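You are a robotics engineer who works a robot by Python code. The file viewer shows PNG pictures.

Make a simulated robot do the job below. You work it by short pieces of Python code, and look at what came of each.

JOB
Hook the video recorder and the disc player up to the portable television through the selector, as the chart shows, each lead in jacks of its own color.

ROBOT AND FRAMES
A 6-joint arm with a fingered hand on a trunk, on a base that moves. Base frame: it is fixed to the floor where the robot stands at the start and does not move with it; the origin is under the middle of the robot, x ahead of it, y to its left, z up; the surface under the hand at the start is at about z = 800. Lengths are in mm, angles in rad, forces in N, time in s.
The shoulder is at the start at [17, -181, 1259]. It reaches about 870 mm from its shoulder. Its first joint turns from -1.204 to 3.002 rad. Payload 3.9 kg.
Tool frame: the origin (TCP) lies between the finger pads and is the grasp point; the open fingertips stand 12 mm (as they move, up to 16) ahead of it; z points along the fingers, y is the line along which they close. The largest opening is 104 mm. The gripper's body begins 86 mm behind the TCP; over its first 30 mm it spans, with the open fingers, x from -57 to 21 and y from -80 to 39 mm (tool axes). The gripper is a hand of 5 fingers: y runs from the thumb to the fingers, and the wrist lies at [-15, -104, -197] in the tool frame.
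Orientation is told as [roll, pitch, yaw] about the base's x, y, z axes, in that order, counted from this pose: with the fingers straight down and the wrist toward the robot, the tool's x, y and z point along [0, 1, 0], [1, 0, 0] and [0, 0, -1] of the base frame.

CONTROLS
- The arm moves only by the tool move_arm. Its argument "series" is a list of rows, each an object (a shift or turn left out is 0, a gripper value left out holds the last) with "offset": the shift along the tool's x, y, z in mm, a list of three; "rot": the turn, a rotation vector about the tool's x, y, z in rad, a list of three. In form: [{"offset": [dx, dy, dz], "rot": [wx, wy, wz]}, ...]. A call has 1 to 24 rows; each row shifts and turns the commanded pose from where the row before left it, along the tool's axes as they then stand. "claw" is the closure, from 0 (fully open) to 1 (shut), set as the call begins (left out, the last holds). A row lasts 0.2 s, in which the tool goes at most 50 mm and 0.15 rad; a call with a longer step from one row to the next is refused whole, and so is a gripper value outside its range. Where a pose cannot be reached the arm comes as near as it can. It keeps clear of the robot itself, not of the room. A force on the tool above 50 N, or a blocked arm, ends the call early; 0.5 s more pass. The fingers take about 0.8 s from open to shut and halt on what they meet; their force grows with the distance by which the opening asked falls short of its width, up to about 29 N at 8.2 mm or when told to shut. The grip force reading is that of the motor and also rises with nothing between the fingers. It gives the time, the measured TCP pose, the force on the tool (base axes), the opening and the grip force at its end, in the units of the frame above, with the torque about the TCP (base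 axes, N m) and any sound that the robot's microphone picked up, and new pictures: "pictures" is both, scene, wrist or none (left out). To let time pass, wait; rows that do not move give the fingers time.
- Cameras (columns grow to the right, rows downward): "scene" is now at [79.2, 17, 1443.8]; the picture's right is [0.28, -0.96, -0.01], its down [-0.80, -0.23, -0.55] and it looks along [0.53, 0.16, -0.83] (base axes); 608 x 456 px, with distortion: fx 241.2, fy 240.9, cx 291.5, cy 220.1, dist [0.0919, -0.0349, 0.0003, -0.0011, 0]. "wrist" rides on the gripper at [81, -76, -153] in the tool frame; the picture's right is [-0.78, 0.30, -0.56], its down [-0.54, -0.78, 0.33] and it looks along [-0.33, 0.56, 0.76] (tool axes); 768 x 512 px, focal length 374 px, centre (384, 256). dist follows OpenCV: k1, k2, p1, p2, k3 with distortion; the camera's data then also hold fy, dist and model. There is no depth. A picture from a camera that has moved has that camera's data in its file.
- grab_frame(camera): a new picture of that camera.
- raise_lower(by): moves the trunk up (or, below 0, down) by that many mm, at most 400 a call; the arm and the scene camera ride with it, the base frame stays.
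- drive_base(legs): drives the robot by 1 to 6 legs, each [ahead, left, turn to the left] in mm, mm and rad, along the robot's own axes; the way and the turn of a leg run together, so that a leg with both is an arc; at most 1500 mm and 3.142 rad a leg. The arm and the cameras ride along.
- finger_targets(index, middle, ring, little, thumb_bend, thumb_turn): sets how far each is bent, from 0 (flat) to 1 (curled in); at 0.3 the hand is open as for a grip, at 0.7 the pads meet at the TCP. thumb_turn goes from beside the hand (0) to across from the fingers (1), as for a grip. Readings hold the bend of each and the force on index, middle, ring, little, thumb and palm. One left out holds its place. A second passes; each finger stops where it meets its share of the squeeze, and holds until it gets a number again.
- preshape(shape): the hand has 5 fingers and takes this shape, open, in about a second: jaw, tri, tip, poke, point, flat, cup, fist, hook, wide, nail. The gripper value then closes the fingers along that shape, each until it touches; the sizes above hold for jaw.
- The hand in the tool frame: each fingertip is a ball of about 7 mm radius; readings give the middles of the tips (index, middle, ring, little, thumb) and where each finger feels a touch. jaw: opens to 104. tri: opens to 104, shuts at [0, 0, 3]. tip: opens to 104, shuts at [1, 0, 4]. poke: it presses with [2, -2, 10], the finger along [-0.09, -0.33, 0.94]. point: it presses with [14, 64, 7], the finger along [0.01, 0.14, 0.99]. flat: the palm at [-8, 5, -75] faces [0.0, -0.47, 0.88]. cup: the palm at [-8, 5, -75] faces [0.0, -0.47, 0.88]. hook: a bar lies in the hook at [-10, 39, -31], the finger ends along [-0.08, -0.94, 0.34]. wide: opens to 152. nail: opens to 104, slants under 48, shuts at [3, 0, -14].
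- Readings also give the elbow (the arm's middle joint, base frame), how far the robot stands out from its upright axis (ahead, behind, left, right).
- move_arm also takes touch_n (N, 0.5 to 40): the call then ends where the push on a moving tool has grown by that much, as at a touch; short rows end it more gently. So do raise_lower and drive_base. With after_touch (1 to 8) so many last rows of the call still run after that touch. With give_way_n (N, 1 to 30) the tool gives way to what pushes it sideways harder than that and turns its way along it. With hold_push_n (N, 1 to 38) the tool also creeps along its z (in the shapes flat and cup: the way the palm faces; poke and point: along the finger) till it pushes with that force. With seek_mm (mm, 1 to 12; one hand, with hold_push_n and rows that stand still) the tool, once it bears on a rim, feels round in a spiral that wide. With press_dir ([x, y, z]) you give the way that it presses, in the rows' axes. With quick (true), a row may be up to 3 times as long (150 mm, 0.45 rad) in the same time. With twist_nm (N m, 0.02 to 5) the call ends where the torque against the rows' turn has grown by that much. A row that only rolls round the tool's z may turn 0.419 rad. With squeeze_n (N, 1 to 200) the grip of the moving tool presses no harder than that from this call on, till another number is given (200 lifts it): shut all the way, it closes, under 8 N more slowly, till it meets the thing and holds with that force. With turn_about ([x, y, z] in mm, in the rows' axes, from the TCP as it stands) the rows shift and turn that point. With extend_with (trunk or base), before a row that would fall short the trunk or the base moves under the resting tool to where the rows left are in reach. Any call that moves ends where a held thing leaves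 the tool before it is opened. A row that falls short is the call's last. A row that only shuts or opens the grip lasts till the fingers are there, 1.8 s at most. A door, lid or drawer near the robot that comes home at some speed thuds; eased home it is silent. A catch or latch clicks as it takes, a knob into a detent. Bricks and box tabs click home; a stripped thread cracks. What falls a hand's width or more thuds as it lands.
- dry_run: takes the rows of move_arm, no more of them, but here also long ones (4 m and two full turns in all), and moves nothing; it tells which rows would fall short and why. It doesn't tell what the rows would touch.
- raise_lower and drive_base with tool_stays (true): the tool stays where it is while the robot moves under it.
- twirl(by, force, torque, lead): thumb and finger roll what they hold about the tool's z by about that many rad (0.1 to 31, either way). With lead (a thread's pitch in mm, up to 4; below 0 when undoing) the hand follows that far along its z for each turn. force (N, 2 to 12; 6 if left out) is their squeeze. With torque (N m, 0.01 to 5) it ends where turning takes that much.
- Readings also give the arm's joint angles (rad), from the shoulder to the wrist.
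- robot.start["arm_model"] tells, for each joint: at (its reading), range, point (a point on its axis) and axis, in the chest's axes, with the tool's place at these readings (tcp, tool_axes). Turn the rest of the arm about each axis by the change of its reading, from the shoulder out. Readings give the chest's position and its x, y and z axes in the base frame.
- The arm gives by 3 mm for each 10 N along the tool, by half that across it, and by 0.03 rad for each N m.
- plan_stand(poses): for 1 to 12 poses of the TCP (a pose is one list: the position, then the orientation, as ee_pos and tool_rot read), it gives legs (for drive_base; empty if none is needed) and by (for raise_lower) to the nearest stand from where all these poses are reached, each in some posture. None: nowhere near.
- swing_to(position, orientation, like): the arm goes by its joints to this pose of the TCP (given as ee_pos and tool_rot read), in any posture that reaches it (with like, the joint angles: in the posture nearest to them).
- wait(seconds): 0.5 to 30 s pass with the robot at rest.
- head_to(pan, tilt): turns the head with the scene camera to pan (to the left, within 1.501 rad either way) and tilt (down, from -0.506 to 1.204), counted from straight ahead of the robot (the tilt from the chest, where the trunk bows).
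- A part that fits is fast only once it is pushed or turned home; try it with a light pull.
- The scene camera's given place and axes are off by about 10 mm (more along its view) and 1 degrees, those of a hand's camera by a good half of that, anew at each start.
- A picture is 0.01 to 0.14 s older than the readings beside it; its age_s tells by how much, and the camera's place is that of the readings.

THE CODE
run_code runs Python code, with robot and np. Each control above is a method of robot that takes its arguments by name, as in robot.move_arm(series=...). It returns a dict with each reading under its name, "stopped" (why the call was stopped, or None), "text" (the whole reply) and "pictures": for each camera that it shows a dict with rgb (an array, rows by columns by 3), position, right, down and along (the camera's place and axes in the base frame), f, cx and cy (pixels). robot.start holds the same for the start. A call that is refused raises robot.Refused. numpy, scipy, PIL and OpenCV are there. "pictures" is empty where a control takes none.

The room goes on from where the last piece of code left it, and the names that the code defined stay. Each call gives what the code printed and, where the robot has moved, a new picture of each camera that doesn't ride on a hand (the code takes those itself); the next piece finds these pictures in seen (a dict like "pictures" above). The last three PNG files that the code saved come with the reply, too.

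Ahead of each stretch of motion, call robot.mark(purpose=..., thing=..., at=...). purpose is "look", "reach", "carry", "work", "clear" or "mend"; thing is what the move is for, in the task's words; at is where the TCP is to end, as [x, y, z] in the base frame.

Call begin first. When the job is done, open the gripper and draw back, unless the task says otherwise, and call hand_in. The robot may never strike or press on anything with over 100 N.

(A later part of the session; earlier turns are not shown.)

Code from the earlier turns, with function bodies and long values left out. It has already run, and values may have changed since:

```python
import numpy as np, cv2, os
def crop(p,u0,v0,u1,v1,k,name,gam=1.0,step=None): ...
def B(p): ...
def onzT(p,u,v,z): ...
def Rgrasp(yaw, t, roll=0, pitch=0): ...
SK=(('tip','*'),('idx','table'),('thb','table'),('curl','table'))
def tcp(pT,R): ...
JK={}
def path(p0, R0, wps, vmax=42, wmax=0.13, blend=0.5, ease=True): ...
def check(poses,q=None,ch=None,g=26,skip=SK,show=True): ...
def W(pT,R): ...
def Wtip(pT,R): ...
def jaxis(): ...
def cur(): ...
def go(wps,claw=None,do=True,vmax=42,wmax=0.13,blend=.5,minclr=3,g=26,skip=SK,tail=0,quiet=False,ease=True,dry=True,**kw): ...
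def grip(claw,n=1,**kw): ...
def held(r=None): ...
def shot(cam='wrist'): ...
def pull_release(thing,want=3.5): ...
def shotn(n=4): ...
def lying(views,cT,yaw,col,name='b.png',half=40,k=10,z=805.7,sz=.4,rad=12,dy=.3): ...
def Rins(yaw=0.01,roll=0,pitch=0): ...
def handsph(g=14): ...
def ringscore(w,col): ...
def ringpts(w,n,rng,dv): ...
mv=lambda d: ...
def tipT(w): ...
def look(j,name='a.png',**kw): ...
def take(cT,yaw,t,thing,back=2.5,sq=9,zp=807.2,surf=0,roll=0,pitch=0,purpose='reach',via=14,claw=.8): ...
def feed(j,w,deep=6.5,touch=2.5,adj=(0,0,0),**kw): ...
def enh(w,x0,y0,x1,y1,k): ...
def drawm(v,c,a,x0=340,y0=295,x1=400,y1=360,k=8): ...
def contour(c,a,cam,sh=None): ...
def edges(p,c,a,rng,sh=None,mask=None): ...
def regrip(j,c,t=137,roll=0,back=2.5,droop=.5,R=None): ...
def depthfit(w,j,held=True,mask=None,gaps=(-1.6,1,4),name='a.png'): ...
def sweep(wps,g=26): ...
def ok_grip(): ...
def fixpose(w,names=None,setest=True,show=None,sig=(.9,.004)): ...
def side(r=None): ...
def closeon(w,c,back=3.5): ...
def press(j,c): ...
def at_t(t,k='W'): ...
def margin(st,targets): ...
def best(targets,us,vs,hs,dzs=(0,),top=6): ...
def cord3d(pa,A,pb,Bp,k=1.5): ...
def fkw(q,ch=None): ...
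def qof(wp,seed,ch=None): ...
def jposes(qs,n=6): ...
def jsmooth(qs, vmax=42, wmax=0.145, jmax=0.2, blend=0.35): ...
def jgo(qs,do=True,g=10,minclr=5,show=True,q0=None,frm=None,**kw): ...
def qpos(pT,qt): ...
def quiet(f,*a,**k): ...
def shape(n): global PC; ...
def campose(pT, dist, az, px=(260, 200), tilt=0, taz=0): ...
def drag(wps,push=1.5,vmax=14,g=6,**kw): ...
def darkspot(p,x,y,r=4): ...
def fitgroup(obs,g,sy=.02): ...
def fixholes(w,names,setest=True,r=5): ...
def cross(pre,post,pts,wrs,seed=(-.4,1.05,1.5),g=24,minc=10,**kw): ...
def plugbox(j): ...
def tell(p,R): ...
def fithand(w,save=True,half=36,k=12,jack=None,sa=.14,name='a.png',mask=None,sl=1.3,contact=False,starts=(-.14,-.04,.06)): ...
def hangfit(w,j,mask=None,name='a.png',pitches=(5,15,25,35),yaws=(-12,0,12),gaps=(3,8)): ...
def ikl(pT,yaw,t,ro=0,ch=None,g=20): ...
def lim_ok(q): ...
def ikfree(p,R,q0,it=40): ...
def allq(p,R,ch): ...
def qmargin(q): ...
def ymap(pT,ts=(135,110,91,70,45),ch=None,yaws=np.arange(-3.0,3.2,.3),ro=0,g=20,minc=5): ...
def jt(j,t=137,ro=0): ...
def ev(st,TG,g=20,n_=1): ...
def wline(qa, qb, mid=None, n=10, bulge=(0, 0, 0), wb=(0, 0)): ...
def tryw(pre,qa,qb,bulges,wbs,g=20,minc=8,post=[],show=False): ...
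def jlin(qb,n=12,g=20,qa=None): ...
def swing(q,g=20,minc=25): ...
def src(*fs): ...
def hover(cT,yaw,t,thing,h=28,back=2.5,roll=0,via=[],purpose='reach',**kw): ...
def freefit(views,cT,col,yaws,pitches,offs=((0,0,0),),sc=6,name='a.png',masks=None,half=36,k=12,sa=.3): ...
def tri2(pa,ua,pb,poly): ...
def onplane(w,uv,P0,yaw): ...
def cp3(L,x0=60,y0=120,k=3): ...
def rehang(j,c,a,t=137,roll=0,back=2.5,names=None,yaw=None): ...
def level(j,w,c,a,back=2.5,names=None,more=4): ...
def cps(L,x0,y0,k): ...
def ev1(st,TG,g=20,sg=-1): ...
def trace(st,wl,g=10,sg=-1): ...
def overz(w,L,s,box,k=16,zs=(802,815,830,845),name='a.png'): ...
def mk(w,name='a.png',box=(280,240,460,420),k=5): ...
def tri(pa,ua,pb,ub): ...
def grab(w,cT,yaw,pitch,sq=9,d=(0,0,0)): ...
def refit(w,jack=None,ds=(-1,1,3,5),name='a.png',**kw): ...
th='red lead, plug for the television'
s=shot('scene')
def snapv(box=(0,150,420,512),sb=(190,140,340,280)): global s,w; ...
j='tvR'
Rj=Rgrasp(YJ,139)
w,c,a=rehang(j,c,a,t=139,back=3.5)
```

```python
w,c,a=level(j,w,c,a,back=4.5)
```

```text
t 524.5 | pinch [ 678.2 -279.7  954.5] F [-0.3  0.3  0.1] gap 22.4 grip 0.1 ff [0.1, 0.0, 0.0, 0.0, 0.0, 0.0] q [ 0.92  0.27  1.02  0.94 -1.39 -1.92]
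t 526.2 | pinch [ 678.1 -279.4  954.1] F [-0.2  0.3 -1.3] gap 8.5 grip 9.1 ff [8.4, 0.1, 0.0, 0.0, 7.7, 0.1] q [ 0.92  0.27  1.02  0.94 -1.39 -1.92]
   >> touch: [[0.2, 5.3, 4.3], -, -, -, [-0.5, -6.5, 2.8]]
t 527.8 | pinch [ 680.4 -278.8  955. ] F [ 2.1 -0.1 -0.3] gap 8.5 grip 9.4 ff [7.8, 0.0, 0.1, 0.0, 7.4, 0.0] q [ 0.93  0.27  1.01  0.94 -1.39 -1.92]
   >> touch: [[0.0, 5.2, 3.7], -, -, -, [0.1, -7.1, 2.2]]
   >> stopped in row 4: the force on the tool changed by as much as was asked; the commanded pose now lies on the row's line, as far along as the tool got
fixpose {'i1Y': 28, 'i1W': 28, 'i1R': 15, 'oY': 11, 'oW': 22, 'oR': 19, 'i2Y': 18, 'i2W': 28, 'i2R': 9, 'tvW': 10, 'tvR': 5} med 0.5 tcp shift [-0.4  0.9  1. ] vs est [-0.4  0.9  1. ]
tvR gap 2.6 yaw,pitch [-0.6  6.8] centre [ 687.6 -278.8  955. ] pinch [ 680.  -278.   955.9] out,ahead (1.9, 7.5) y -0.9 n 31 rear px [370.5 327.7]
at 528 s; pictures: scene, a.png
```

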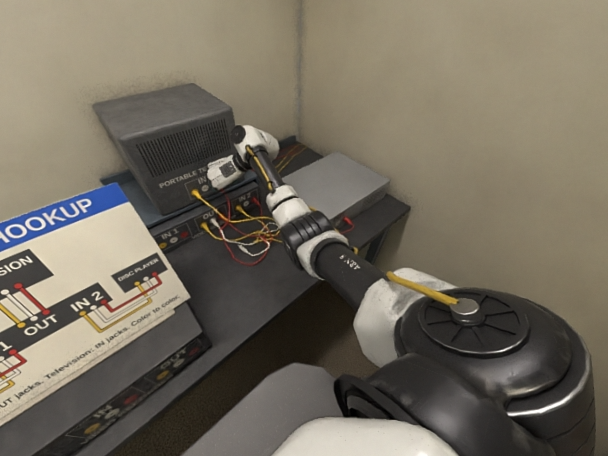

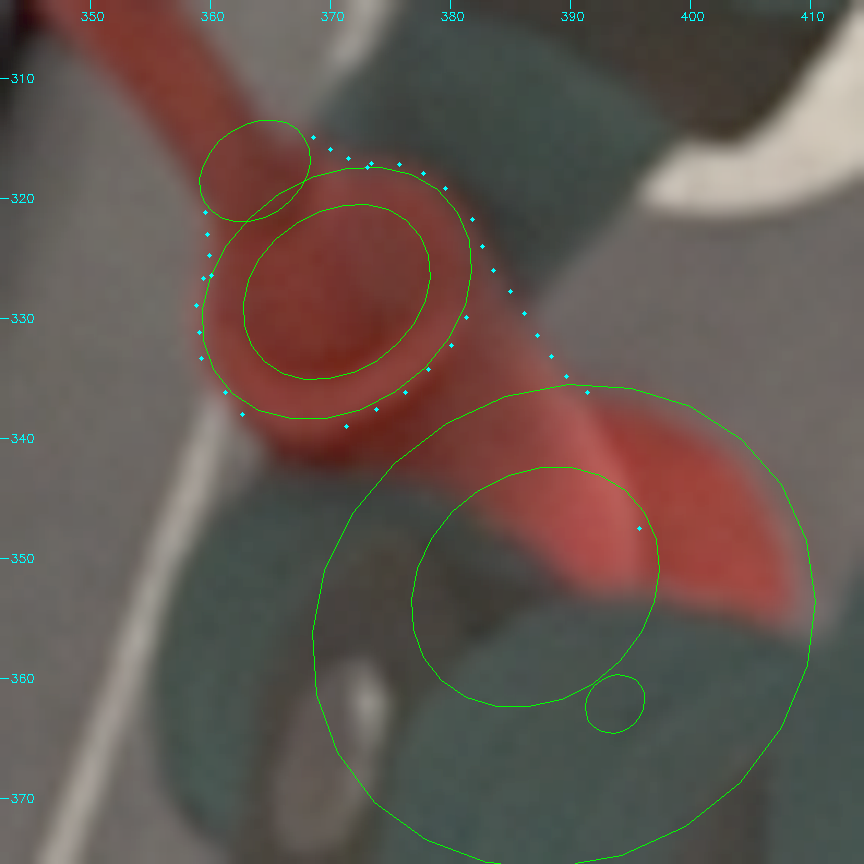

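```python
c2=c-B(2*jaxis())
ok=press(j,c2)
w=shot();fixpose(w);c,a=depthfit(w,j,held=held())
```

```text
t 528.8 | pinch [ 684.9 -279.7  957.4] F [-8.1  1.7 -0.9] gap 9.0 grip 12.1 ff [14.7, 0.0, 0.0, 0.0, 11.7, 0.1] q [ 0.97  0.26  0.93  0.94 -1.38 -1.95]
   >> touch: [[0.7, 6.1, 3.7], -, -, -, [2.1, -7.2, 2.7]]
t 529.7 | pinch [ 690.4 -278.   956.6] F [-8.3  1.2 -0.3] gap 9.2 grip 12.3 ff [14.1, 0.0, 0.1, 0.0, 12.3, 0.0] q [ 1.    0.25  0.89  0.93 -1.37 -1.96]
   >> touch: [[1.9, 5.1, 4.0], -, -, -, [2.1, -6.7, 1.7]]
   >> heard: snap
SNAP 8.3
fixpose {'i1Y': 28, 'i1W': 20, 'i1R': 19, 'oY': 16, 'oW': 22, 'oR': 19, 'i2Y': 18, 'i2W': 28, 'i2R': 9, 'tvY': 5, 'tvR': 5} med 0.52 tcp shift [-0.7  0.5  0.1] vs est [-2.5 -0.4 -0.7]
tvR gap -2.8 yaw,pitch [-0.7  3.8] centre [ 692.9 -278.7  956.4] pinch [ 689.7 -277.5  956.6] out,ahead (0.5, 3.2) y -1.2 n 34 rear px [369.  325.1]
at 530 s; pictures: scene, a.png
```

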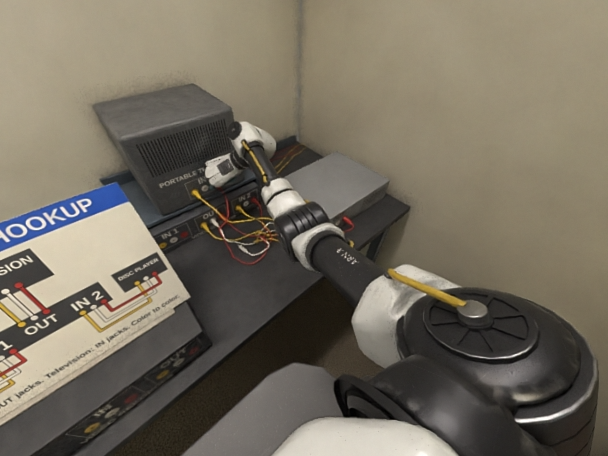

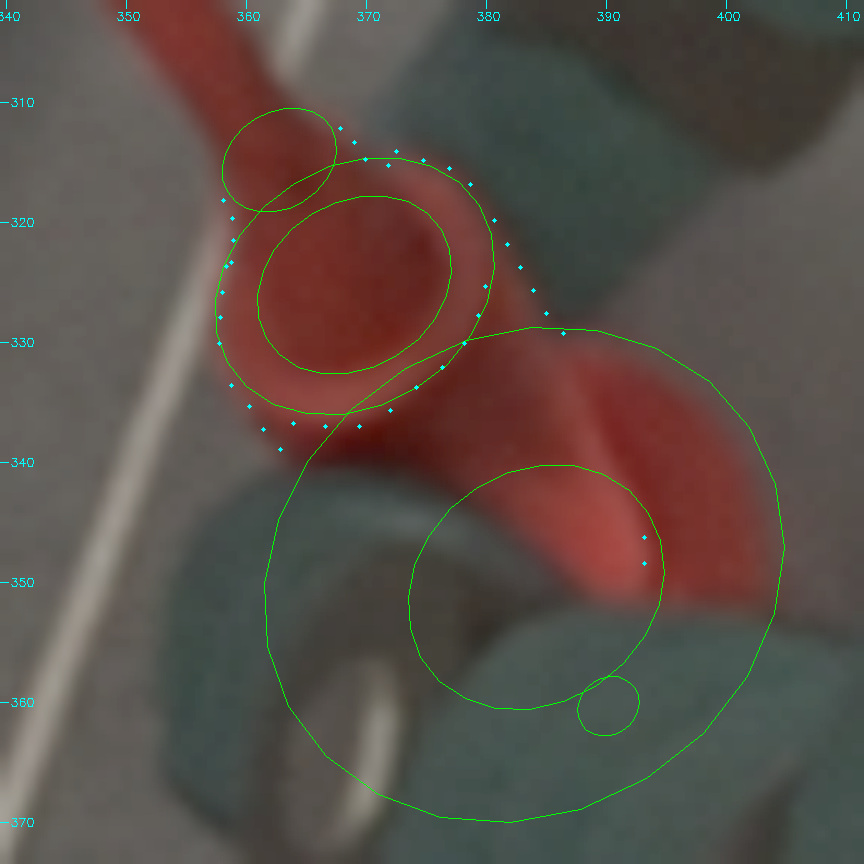

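```python
pull_release(th);plugbox(j)
th='white lead, plug for the television'
Rh=Rgrasp(.1,142)
robot.mark(purpose='reach',thing=th,at=tcp(np.array([500,-265,930.]),Rh).tolist())
go([W([672,-279,990],Rj),W([590,-275,1000],Rj),W([505,-275,935],Rh)],g=20,skip=SK+('p_tvR',) if isinstance(SK,tuple) else SK)
snapv((60,100,480,512),(180,180,320,300))
```

```text
t 530.6 | pinch [ 686.6 -278.5  955.7] F [ 4.8  1.8 -1.3] gap 8.9 grip 12.4 ff [11.4, 0.0, 0.0, 0.0, 10.7, 0.0] q [ 0.96  0.26  0.97  0.94 -1.38 -1.94]
   >> touch: [[1.5, 4.5, 4.1], -, -, -, [-0.5, -7.4, 1.5]]
PULL 4.8
t 532.5 | pinch [ 685.9 -279.   958.8] F [-0.2  0.  -1.3] gap 20.0 grip 0.0 ff [0.0, 0.0, 0.0, 0.0, 0.0, 0.1] q [ 0.96  0.26  0.96  0.93 -1.38 -1.94]
rows 7 ik err 0.0 jump 0.24 q end [ 0.34  0.56  0.    1.84  1.25 -1.44 -1.61] [(17.0, 'curl', 'tv', 0), (20.0, 'idx', 'p_tvR', 0), (36.0, 'idx', 'p_tvY', 0), (142.0, 'cam', 'disc', 6)]
t 534.8 | pinch [ 502.9 -274.8  937.5] F [ 0.3 -0.1  0.4] gap 20.3 grip 0.1 ff [0.1, 0.0, 0.0, 0.0, 0.0, 0.0] q [ 0.34  0.55  1.87  1.23 -1.46 -1.59]
   miss [-2.1  0.2  2.5]
at 535 s; pictures: scene, a.png, b.png
```

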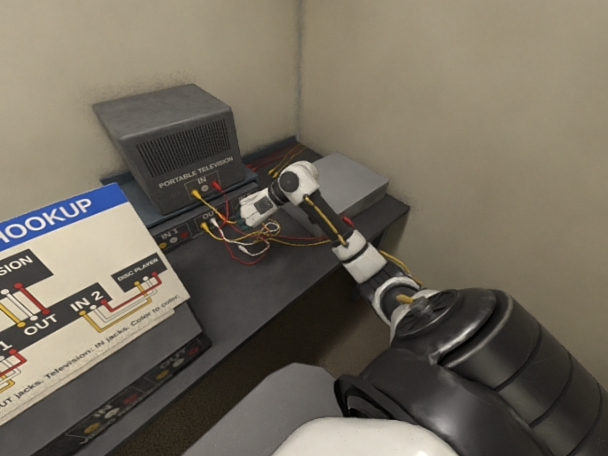

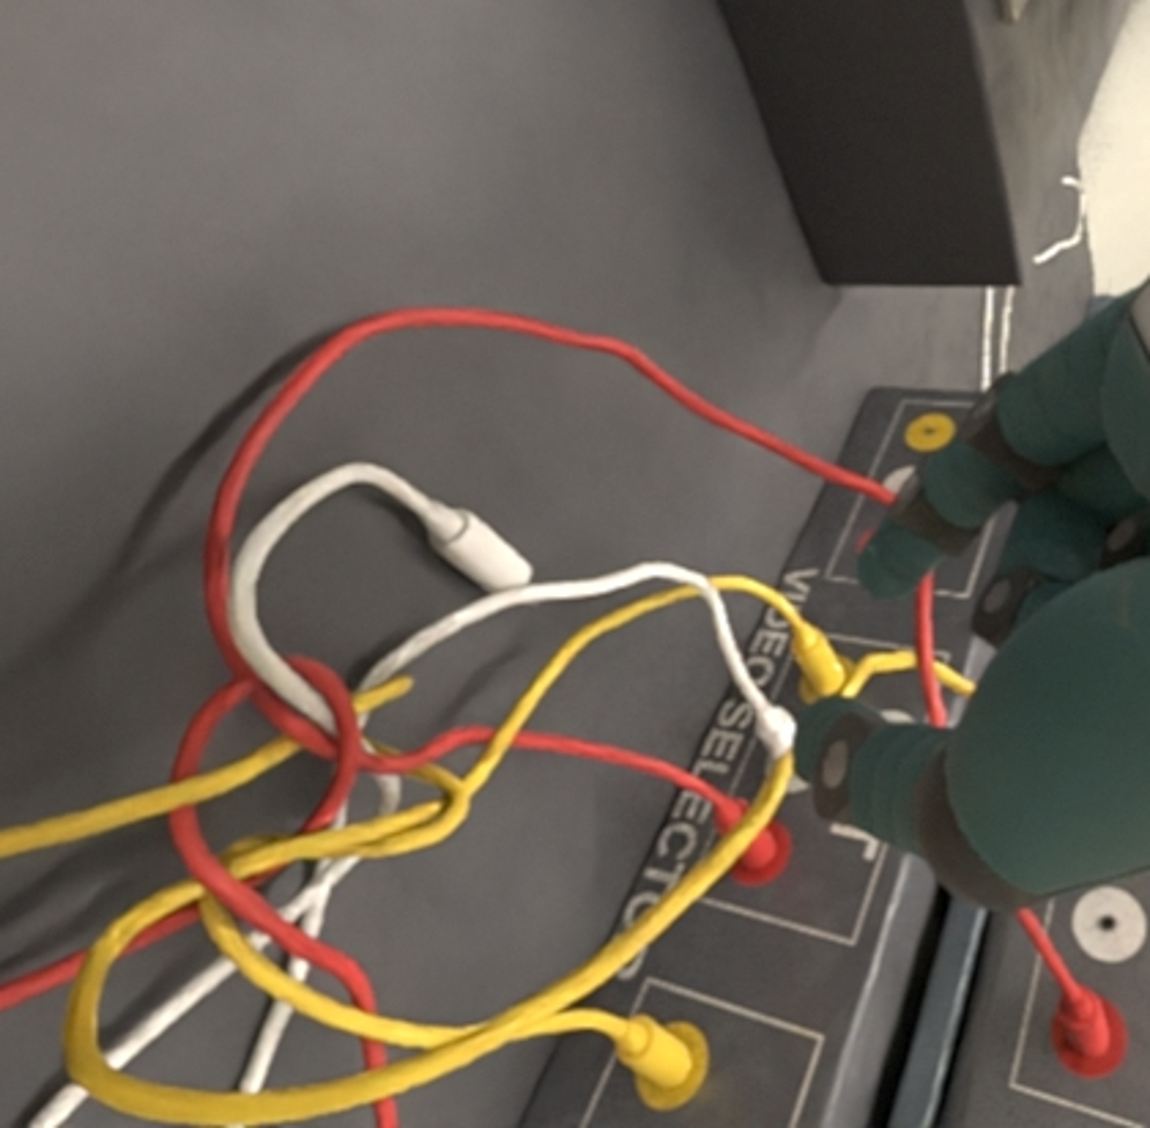

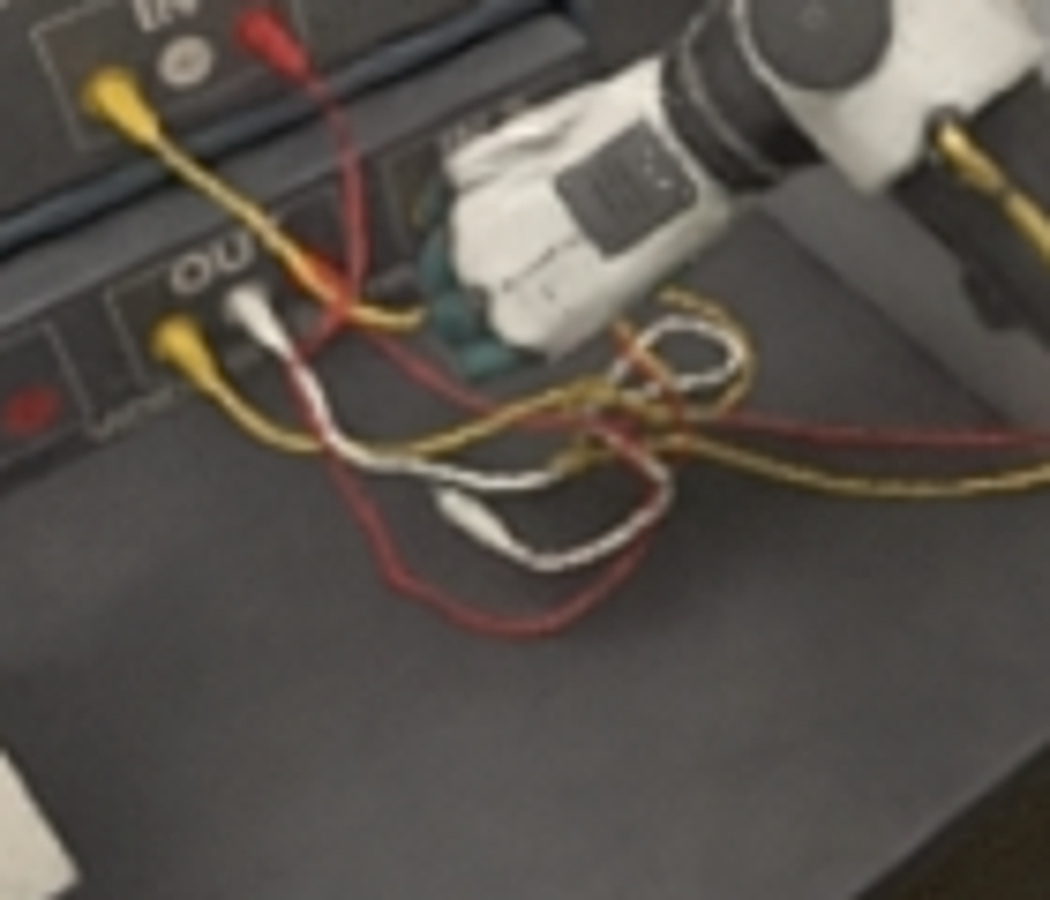

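```python
k_=1150/420
pt=tri(w,cps([(450,530)],60,100,k_)[0],s,cps([(497,538)],180,180,7.5)[0]);pn=tri(w,cps([(515,577)],60,100,k_)[0],s,cps([(450,500)],180,180,7.5)[0])
print(pt,pn);d=pn-pt;print(np.arctan2(d[1],d[0]),np.arcsin(d[2]/np.linalg.norm(d)),np.linalg.norm(d))
c,yaw,pit=freefit([w],(pt+pn)/2,'W',(0,.3),(-.5,-.25,0),offs=((0,0,0),))
L=cps([(360,472),(270,525),(243,600),(290,690),(500,605),(620,345),(450,318),(215,550)],60,100,k_)
overz(w,L,s,(205,205,285,270),k=14,name='b.png',zs=(802,815,830,845,860))
```

```text
tri gap 4.7
tri gap 1.7
[ 514.449 -254.86   808.817] [ 541.498 -249.149  809.376]
0.20805090917869917 0.020210292755490068 27.650613612756196
48.0 [ 527.1 -253.6  811.5] yaw,pitch [0.08 0.17]
45.6 [ 527.5 -252.4  809. ] yaw,pitch [ 0.17 -0.01]
45.6 [ 527.6 -252.3  808.9] yaw,pitch [ 0.17 -0.  ]
45.6 [ 528.6 -252.8  810.3] yaw,pitch [0.08 0.15]
44.4 [ 527.  -252.2  808.6] yaw,pitch [ 0.34 -0.4 ]
[191. 272.] [[488.0, -259.0], [480.0, -266.0], [470.0, -274.0], [460.0, -281.0], [450.0, -289.0]]
[158. 291.] [[480.0, -283.0], [472.0, -288.0], [463.0, -294.0], [454.0, -300.0], [444.0, -306.0]]
[148. 319.] [[488.0, -298.0], [479.0, -302.0], [469.0, -307.0], [459.0, -312.0], [450.0, -316.0]]
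[166. 352.] [[512.0, -305.0], [502.0, -309.0], [490.0, -313.0], [479.0, -317.0], [467.0, -322.0]]
[242. 321.] [[550.0, -254.0], [537.0, -261.0], [523.0, -269.0], [509.0, -277.0], [495.0, -285.0]]
[286. 226.] [[529.0, -166.0], [518.0, -178.0], [505.0, -193.0], [492.0, -207.0], [479.0, -221.0]]
[224. 216.] [[478.0, -214.0], [470.0, -223.0], [461.0, -234.0], [452.0, -245.0], [443.0, -256.0]]
[138. 301.] [[475.0, -294.0], [467.0, -299.0], [458.0, -304.0], [449.0, -309.0], [440.0, -314.0]]
at 535 s; pictures: a.png, b.png
```

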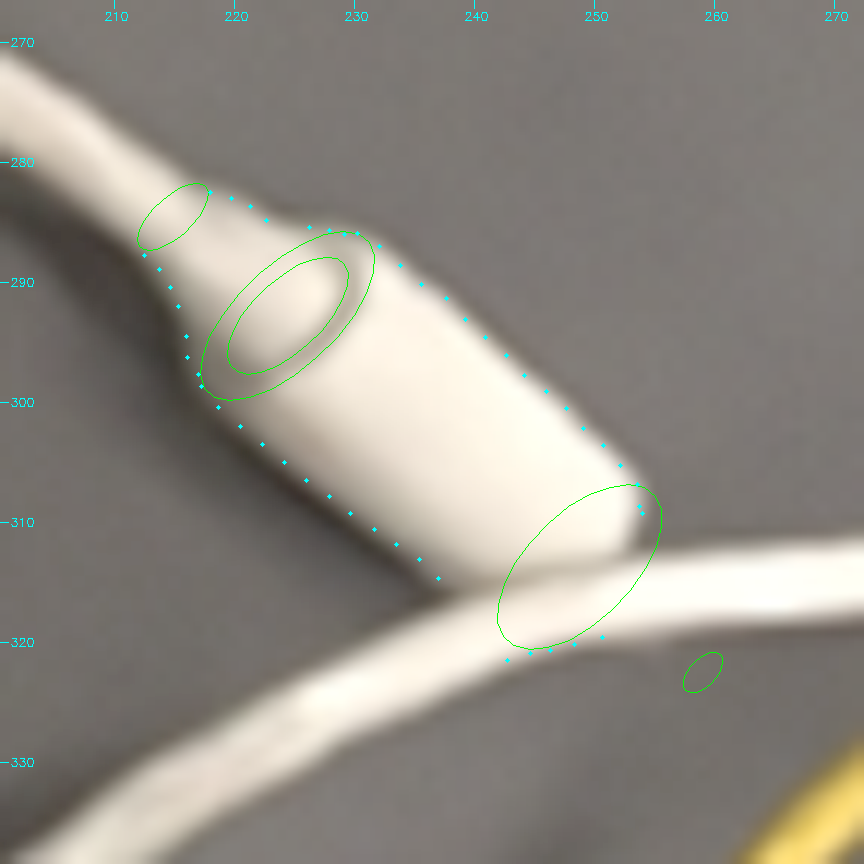

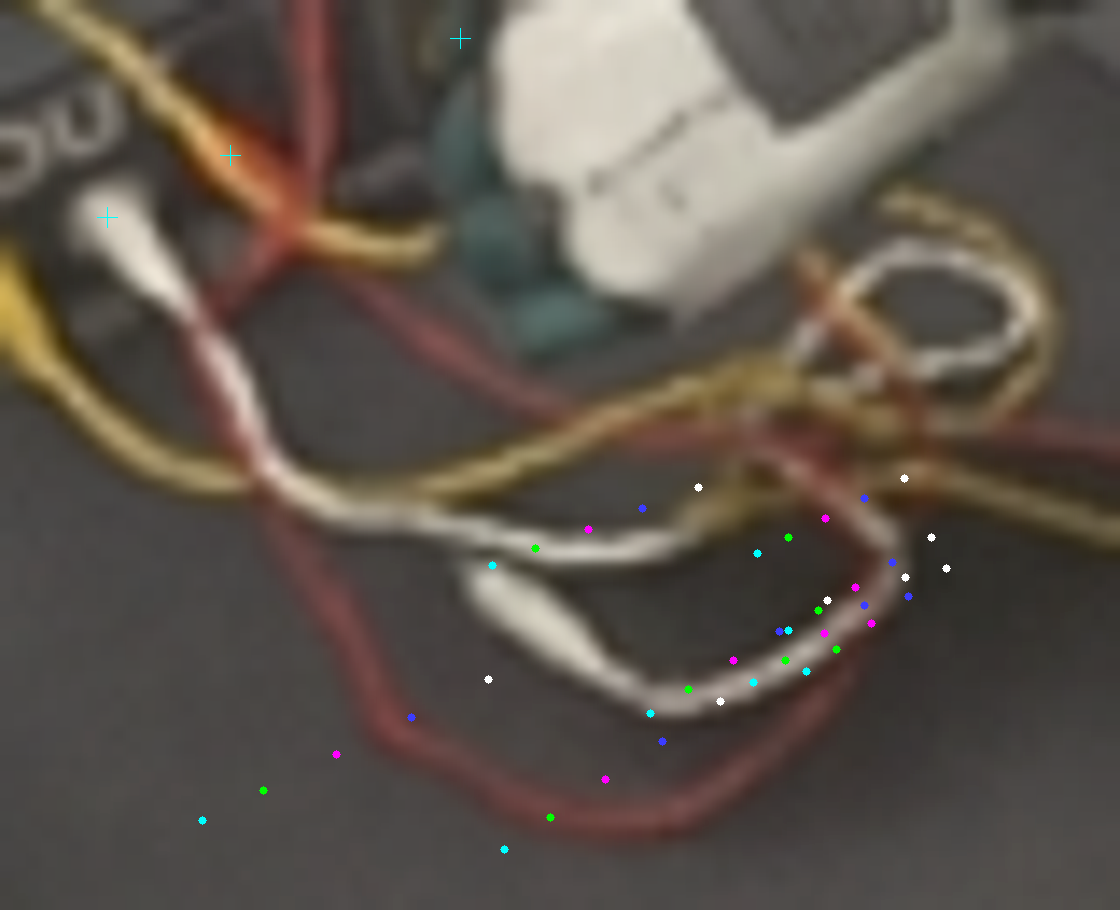

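```python
wp=w
Rc=Rgrasp(.7,146)
robot.mark(purpose='reach',thing=th+', cord',at=tcp(np.array([470,-282,818.]),Rc).tolist())
go([W([472,-278,885],Rgrasp(.55,145)),W([470,-280,856],Rc)],claw=.8,g=20)
w=shot();mk(w);crop(w,100,150,520,512,2.7,'b.png',.8)
```

```text
rows 7 ik err 0.0 jump 0.13 q end [ 0.51  0.46  0.    1.38  1.33 -1.9  -2.28] [(37.0, 'cam', 'disc', 6), (93.0, 'cam', 'p_dY', 6), (103.0, 'palm', 'table', 6), (154.0, 'curl', 'p_tvR', 0)]
t 536.7 | pinch [ 470.9 -280.5  855.4] F [ 1.5  0.  -0.4] gap 20.3 grip 0.1 ff [0.0, 0.0, 0.0, 0.1, 0.1, 0.0] q [ 0.51  0.46  1.39  1.33 -1.9  -2.27]
at 537 s; pictures: scene, a.png, b.png
```

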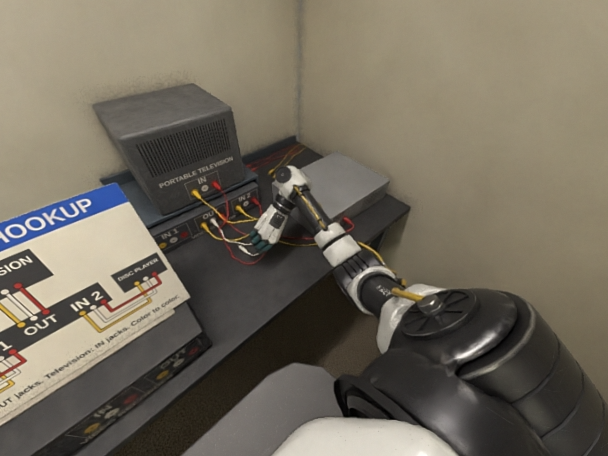

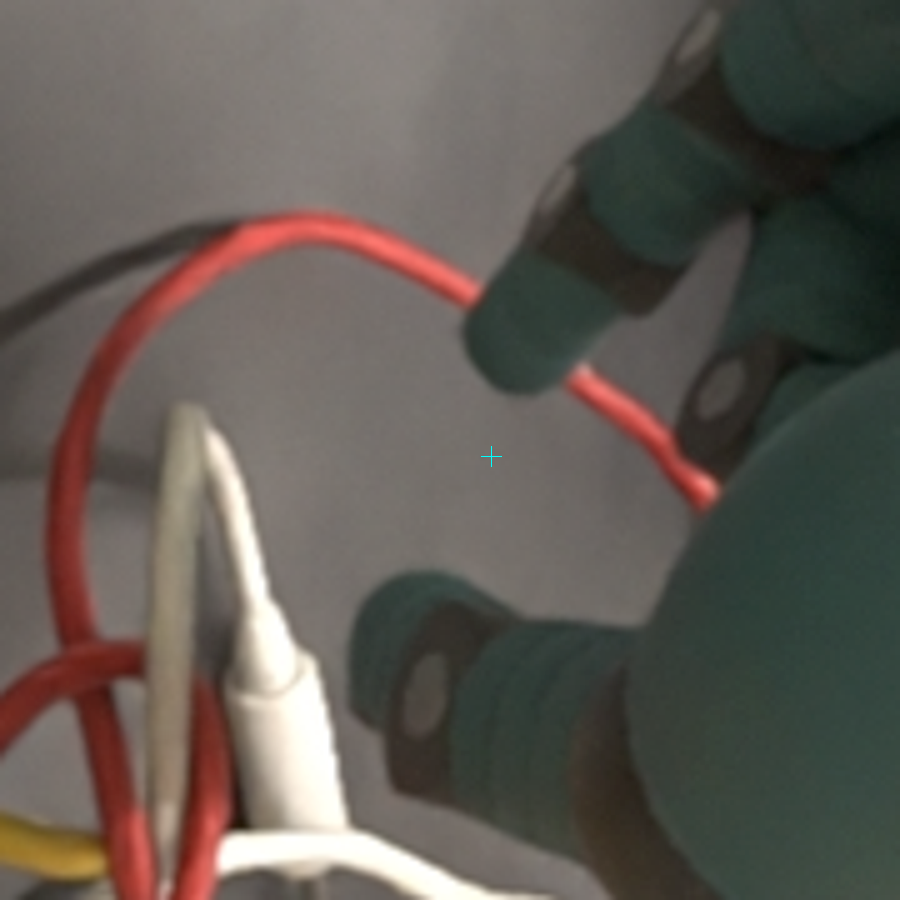

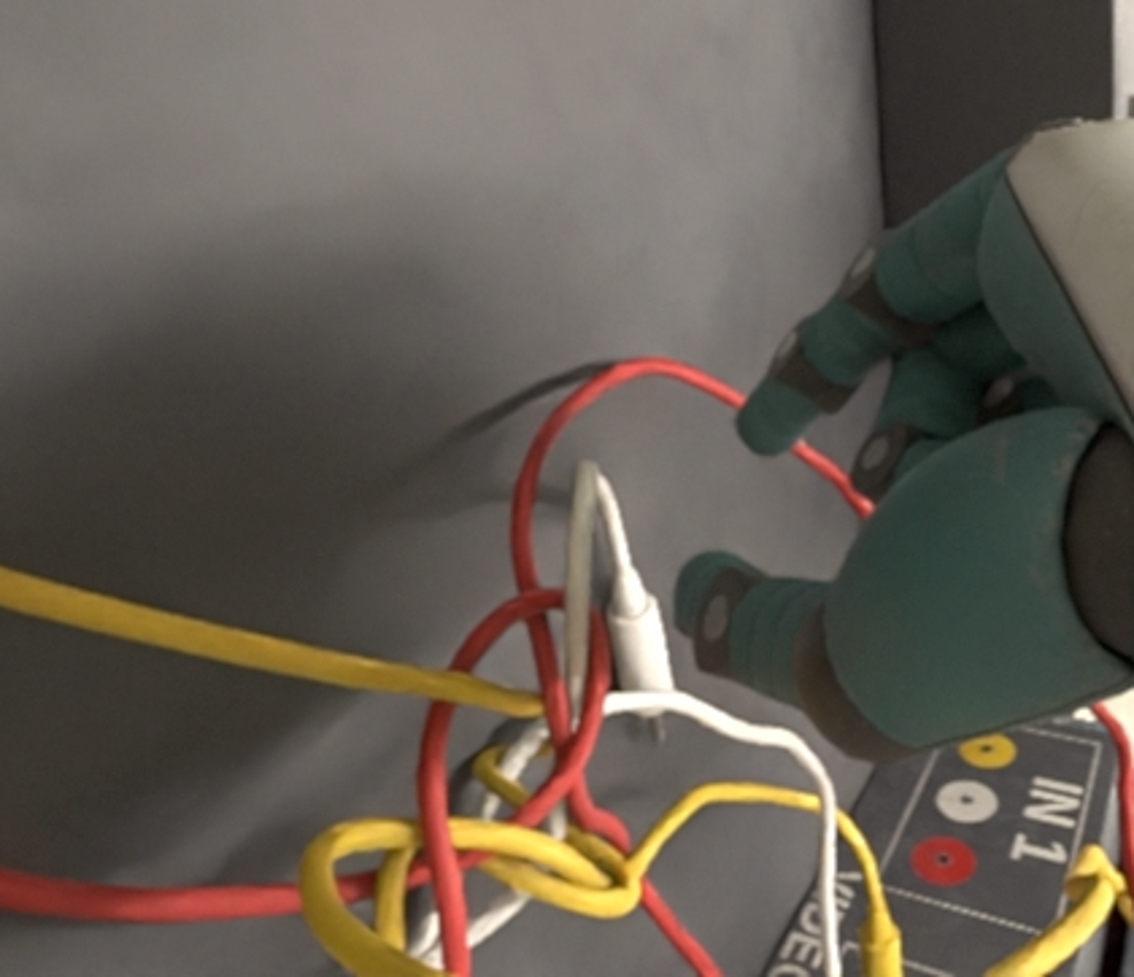

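```python
k_=1150/420
polyw=cps([(262,610),(240,510),(210,440),(188,412),(180,480),(172,600),(168,750),(168,850)],280,240,5)
tri2(wp,cps([(425,505),(360,472),(310,490),(270,525),(248,570),(245,620),(265,665),(300,700)],60,100,k_),w,polyw)
print('red');polyr=cps([(130,860),(85,680),(66,540),(80,420),(130,325),(220,255),(310,225),(400,255),(470,295)],280,240,5)
tri2(wp,cps([(290,720),(235,660),(215,560),(235,470),(300,380),(380,325),(450,318)],60,100,k_),w,polyr)
for yw,t in ((.7,146),(.6,146),(.5,146),(.6,155),(.7,155)):
    p0,R0=cur();print(yw,t,end=' ');check(path(p0,R0,[W([468,-284,820],Rgrasp(yw,t))]),g=20)
```

```text
(214.9, 284.11739130434785) [ 506. -254.  806.] 0.0
(191.16086956521738, 272.0652173913044) [ 484. -263.  808.] 0.1
(172.89999999999998, 278.6391304347826) [ 472. -278.  817.] 0.1
(158.2913043478261, 291.4217391304348) [ 465. -293.  827.] 0.1
(150.25652173913045, 307.85652173913047) [ 463. -304.  835.] 0.1
(149.1608695652174, 326.11739130434785) [ 461. -314.  847.] 0.1
(156.46521739130435, 342.5521739130435) [ 466. -319.  853.] 0.2
(169.24782608695654, 355.33478260869566) [ 487. -316.  839.] 0.2
red
(165.59565217391304, 362.6391304347826) [ 492. -318.  834.] 0.4
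(145.5086956521739, 340.7260869565217) [ 477. -315.  829.] 0.3
(138.20434782608697, 304.204347826087) [ 466. -302.  820.] 0.3
(145.5086956521739, 271.33478260869566) [ 446. -295.  838.] 0.1
(169.24782608695654, 238.46521739130435) [ 458. -260.  809.] 0.3
(198.46521739130435, 218.37826086956522) [ 461. -237.  811.] 0.1
(224.0304347826087, 215.82173913043476) [ 469. -225.  817.] 0.0
0.7 146 rows 1 ik err 0.0 jump 0.11 q end [ 0.5   0.44  0.    1.28  1.27 -1.86 -2.38] [(7.0, 'cam', 'disc', 0), (64.0, 'cam', 'p_dY', 0), (67.0, 'palm', 'table', 0)]
0.6 146 rows 1 ik err 0.0 jump 0.12 q end [ 0.44  0.46  0.    1.36  1.3  -1.77 -2.28] [(15.0, 'cam', 'disc', 0), (67.0, 'palm', 'table', 0), (69.0, 'cam', 'p_dY', 0)]
0.5 146 rows 2 ik err 0.0 jump 0.11 q end [ 0.38  0.48  0.    1.44  1.32 -1.68 -2.19] [(25.0, 'cam', 'disc', 0), (67.0, 'palm', 'table', 1), (77.0, 'cam', 'p_dY', 1)]
0.6 155 rows 2 ik err 0.0 jump 0.09 q end [ 0.52  0.39  0.    1.31  1.15 -1.89 -2.2 ] [(35.0, 'cam', 'disc', 0), (74.0, 'palm', 'table', 1), (92.0, 'cam', 'p_dY', 0)]
0.7 155 rows 2 ik err 0.0 jump 0.11 q end [ 0.57  0.37  0.    1.23  1.11 -1.96 -2.31] [(31.0, 'cam', 'disc', 1), (74.0, 'palm', 'table', 1), (90.0, 'cam', 'p_dY', 1)]
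at 537 s; pictures: none, as the robot has not moved
```

```python
Rc=Rgrasp(.65,153)
go([W([471,-285,838],Rc),W([466.5,-290,821.5],Rc)],claw=.8,g=20,vmax=14)
w=shot();mk(w,'b.png')
grip(1.0,n=2,squeeze_n=12)
w=shot();mk(w)
```

```text
rows 4 ik err 0.0 jump 0.08 q end [ 0.53  0.41  0.    1.28  1.18 -1.91 -2.27] [(25.0, 'cam', 'disc', 3), (74.0, 'palm', 'table', 3), (82.0, 'cam', 'p_dY', 3)]
t 537.8 | pinch [ 465.7 -290.9  821.7] F [0.2 1.4 0.3] gap 20.3 grip 0.1 ff [0.0, 0.1, 0.1, 0.1, 0.0, 0.0] q [ 0.53  0.41  1.3   1.18 -1.91 -2.25]
t 539.4 | pinch [ 466.  -290.6  822. ] F [-0.2  0.  -0.2] gap 0.1 grip 11.8 ff [0.1, 0.0, 0.0, 0.1, 0.1, 0.0] q [ 0.53  0.41  1.3   1.18 -1.91 -2.25]
at 540 s; pictures: scene, b.png, a.png
```

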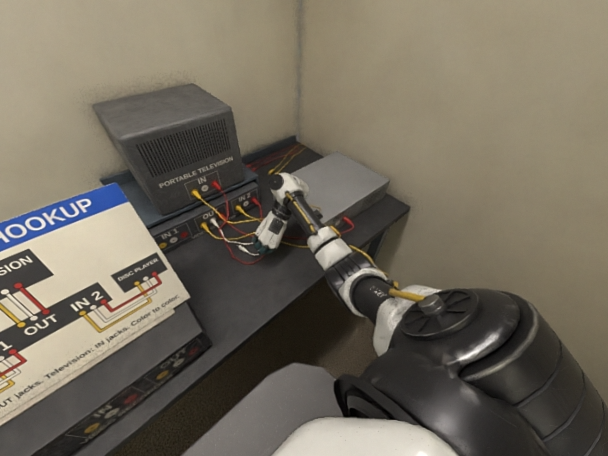

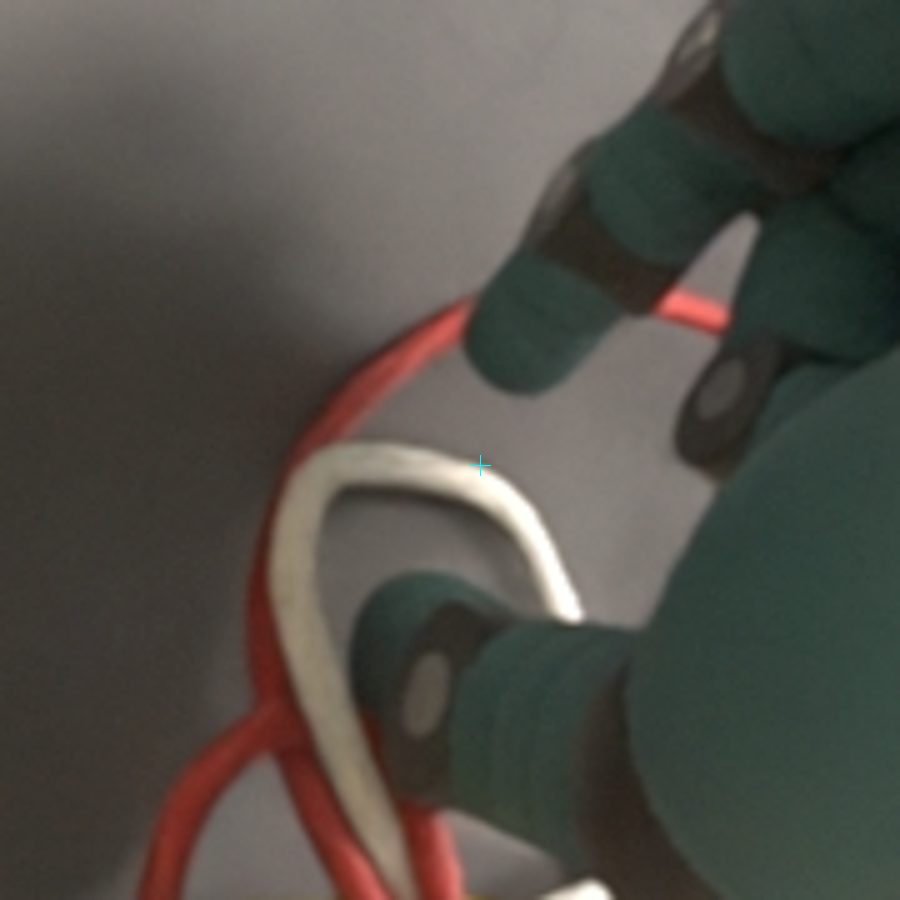

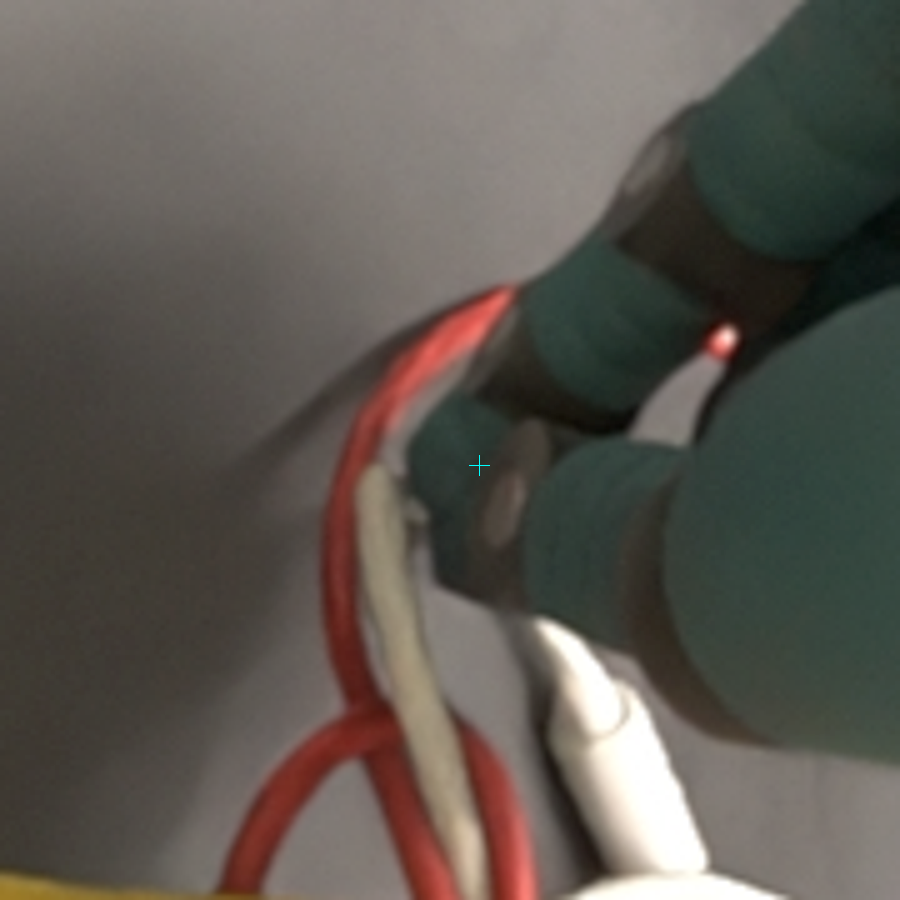

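```python
robot.mark(purpose='mend',thing=th+', cord',at=tcp(np.array([470,-300,880.]),Rgrasp(-.3,146)).tolist())
go([W([470,-285,860],Rc),W([470,-298,882],Rgrasp(-.1,146))],claw=.8,g=20)
snapv((100,150,520,512),(180,180,320,300))
```

```text
rows 9 ik err 0.0 jump 0.11 q end [ 0.13  0.6   0.    1.92  1.14 -1.26 -1.45] [(42.0, 'cam', 'disc', 0), (93.0, 'palm', 'table', 0), (98.0, 'cam', 'p_dY', 0), (171.0, 'idx', 'p_oR', 7)]
t 542.5 | pinch [ 469.3 -298.   883.6] F [ 0.5 -0.8  0. ] gap 20.7 grip 0.1 ff [0.0, 0.0, 0.1, 0.0, 0.0, 0.1] q [ 0.14  0.59  1.93  1.13 -1.28 -1.45]
at 542 s; pictures: scene, a.png, b.png
```

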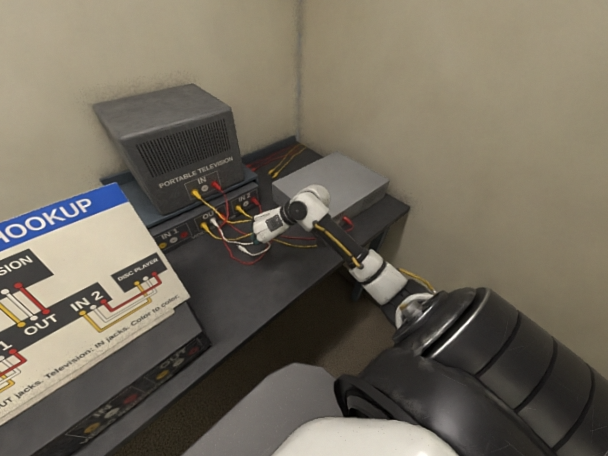

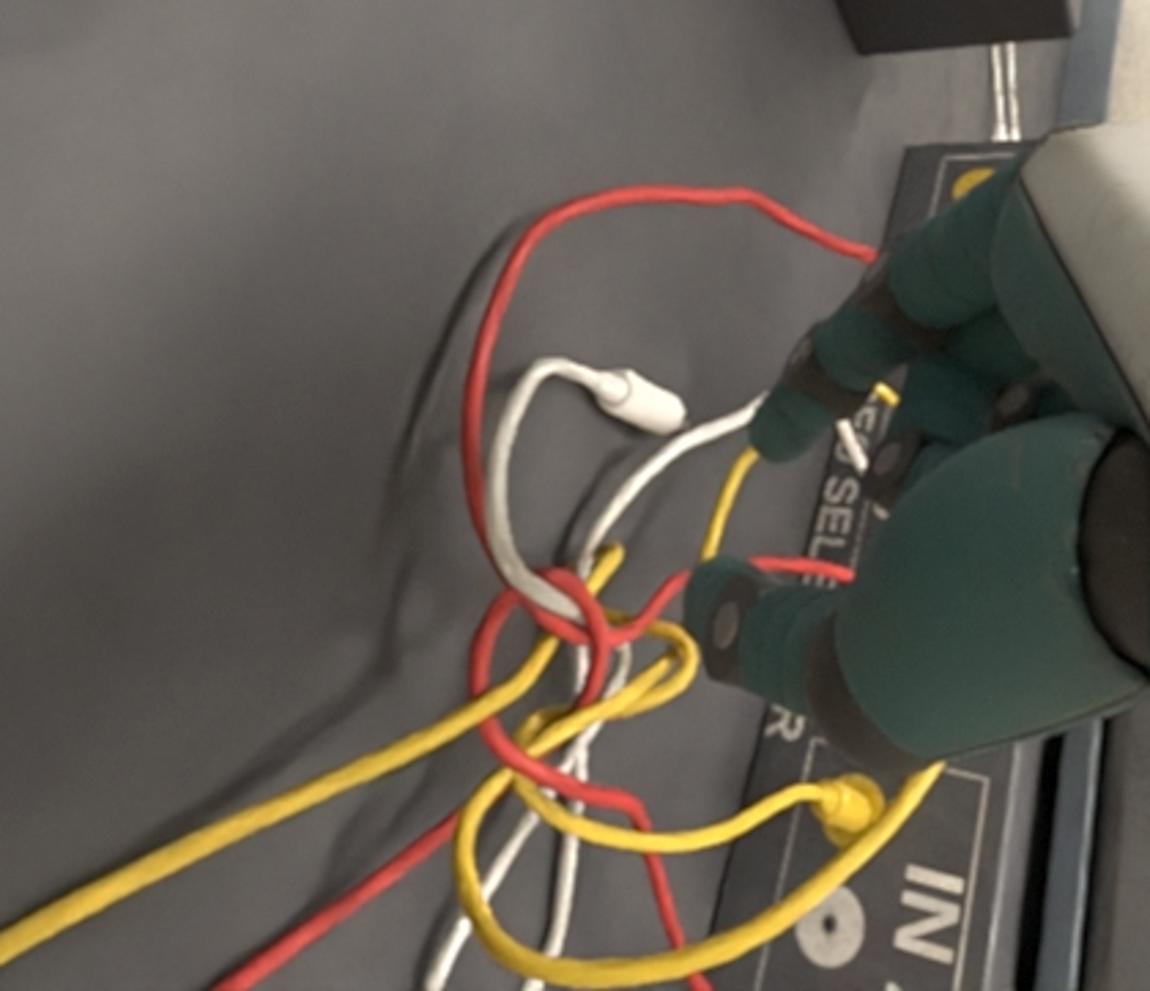

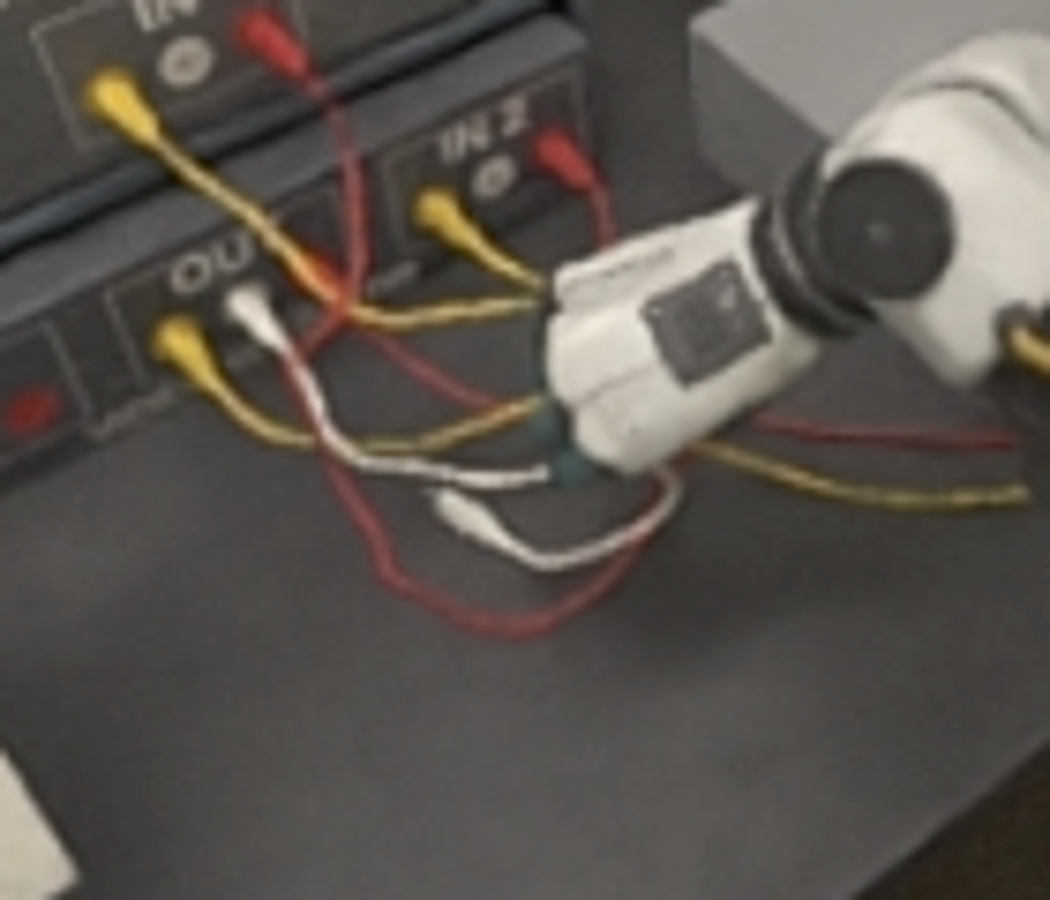

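```python
k_=1150/420
a_,b_=[onzT(w,*uv,806) for uv in cps([(615,392),(668,413)],100,150,k_)];c=(a_+b_)/2;yaw=np.arctan2(*(b_-a_)[1::-1]);print(c,yaw)
c,yaw=lying([w],c,yaw,'W',name='a.png')
L=cps([(585,550),(620,495),(680,445),(755,408),(555,368),(510,420),(495,490),(510,565),(550,598)],100,150,k_)
overz(w,L,s,(215,215,285,270),k=16,name='b.png',zs=(802,815,830,845))
tri2(w,L[:4],wp,cps([(360,700),(400,655),(450,625),(500,603),(560,592),(650,571),(700,580)],60,100,k_))
```

```text
[ 527.951 -252.29   806.   ] 0.2771353150325641
lying [ 527.8 -252.2  805.7] yaw 0.241 pitch -0.007 n [52]
[313. 351.] [[532.0, -295.0], [514.0, -300.0], [494.0, -306.0], [473.0, -311.0]]
[326. 330.] [[538.0, -276.0], [520.0, -283.0], [499.0, -290.0], [478.0, -298.0]]
[348. 312.] [[559.0, -251.0], [539.0, -259.0], [517.0, -269.0], [494.0, -278.0]]
[375. 299.] [[597.0, -218.0], [575.0, -229.0], [548.0, -241.0], [522.0, -254.0]]
[302. 284.] [[493.0, -261.0], [478.0, -269.0], [461.0, -278.0], [444.0, -286.0]]
[286. 303.] [[485.0, -280.0], [471.0, -286.0], [455.0, -293.0], [439.0, -300.0]]
[280. 329.] [[490.0, -296.0], [475.0, -301.0], [459.0, -307.0], [442.0, -312.0]]
[286. 356.] [[505.0, -309.0], [489.0, -313.0], [471.0, -317.0], [453.0, -322.0]]
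[301. 368.] [[525.0, -311.0], [507.0, -314.0], [488.0, -319.0], [468.0, -323.0]]
(313.33478260869566, 350.5521739130435) [ 527. -296.  805.] 0.2
(326.11739130434785, 330.46521739130435) [ 528. -280.  809.] 0.2
(348.0304347826087, 312.204347826087) [ 536. -261.  817.] 0.0
(375.4217391304348, 298.6913043478261) [ 555. -238.  826.] 0.2
at 542 s; pictures: a.png, b.png
```

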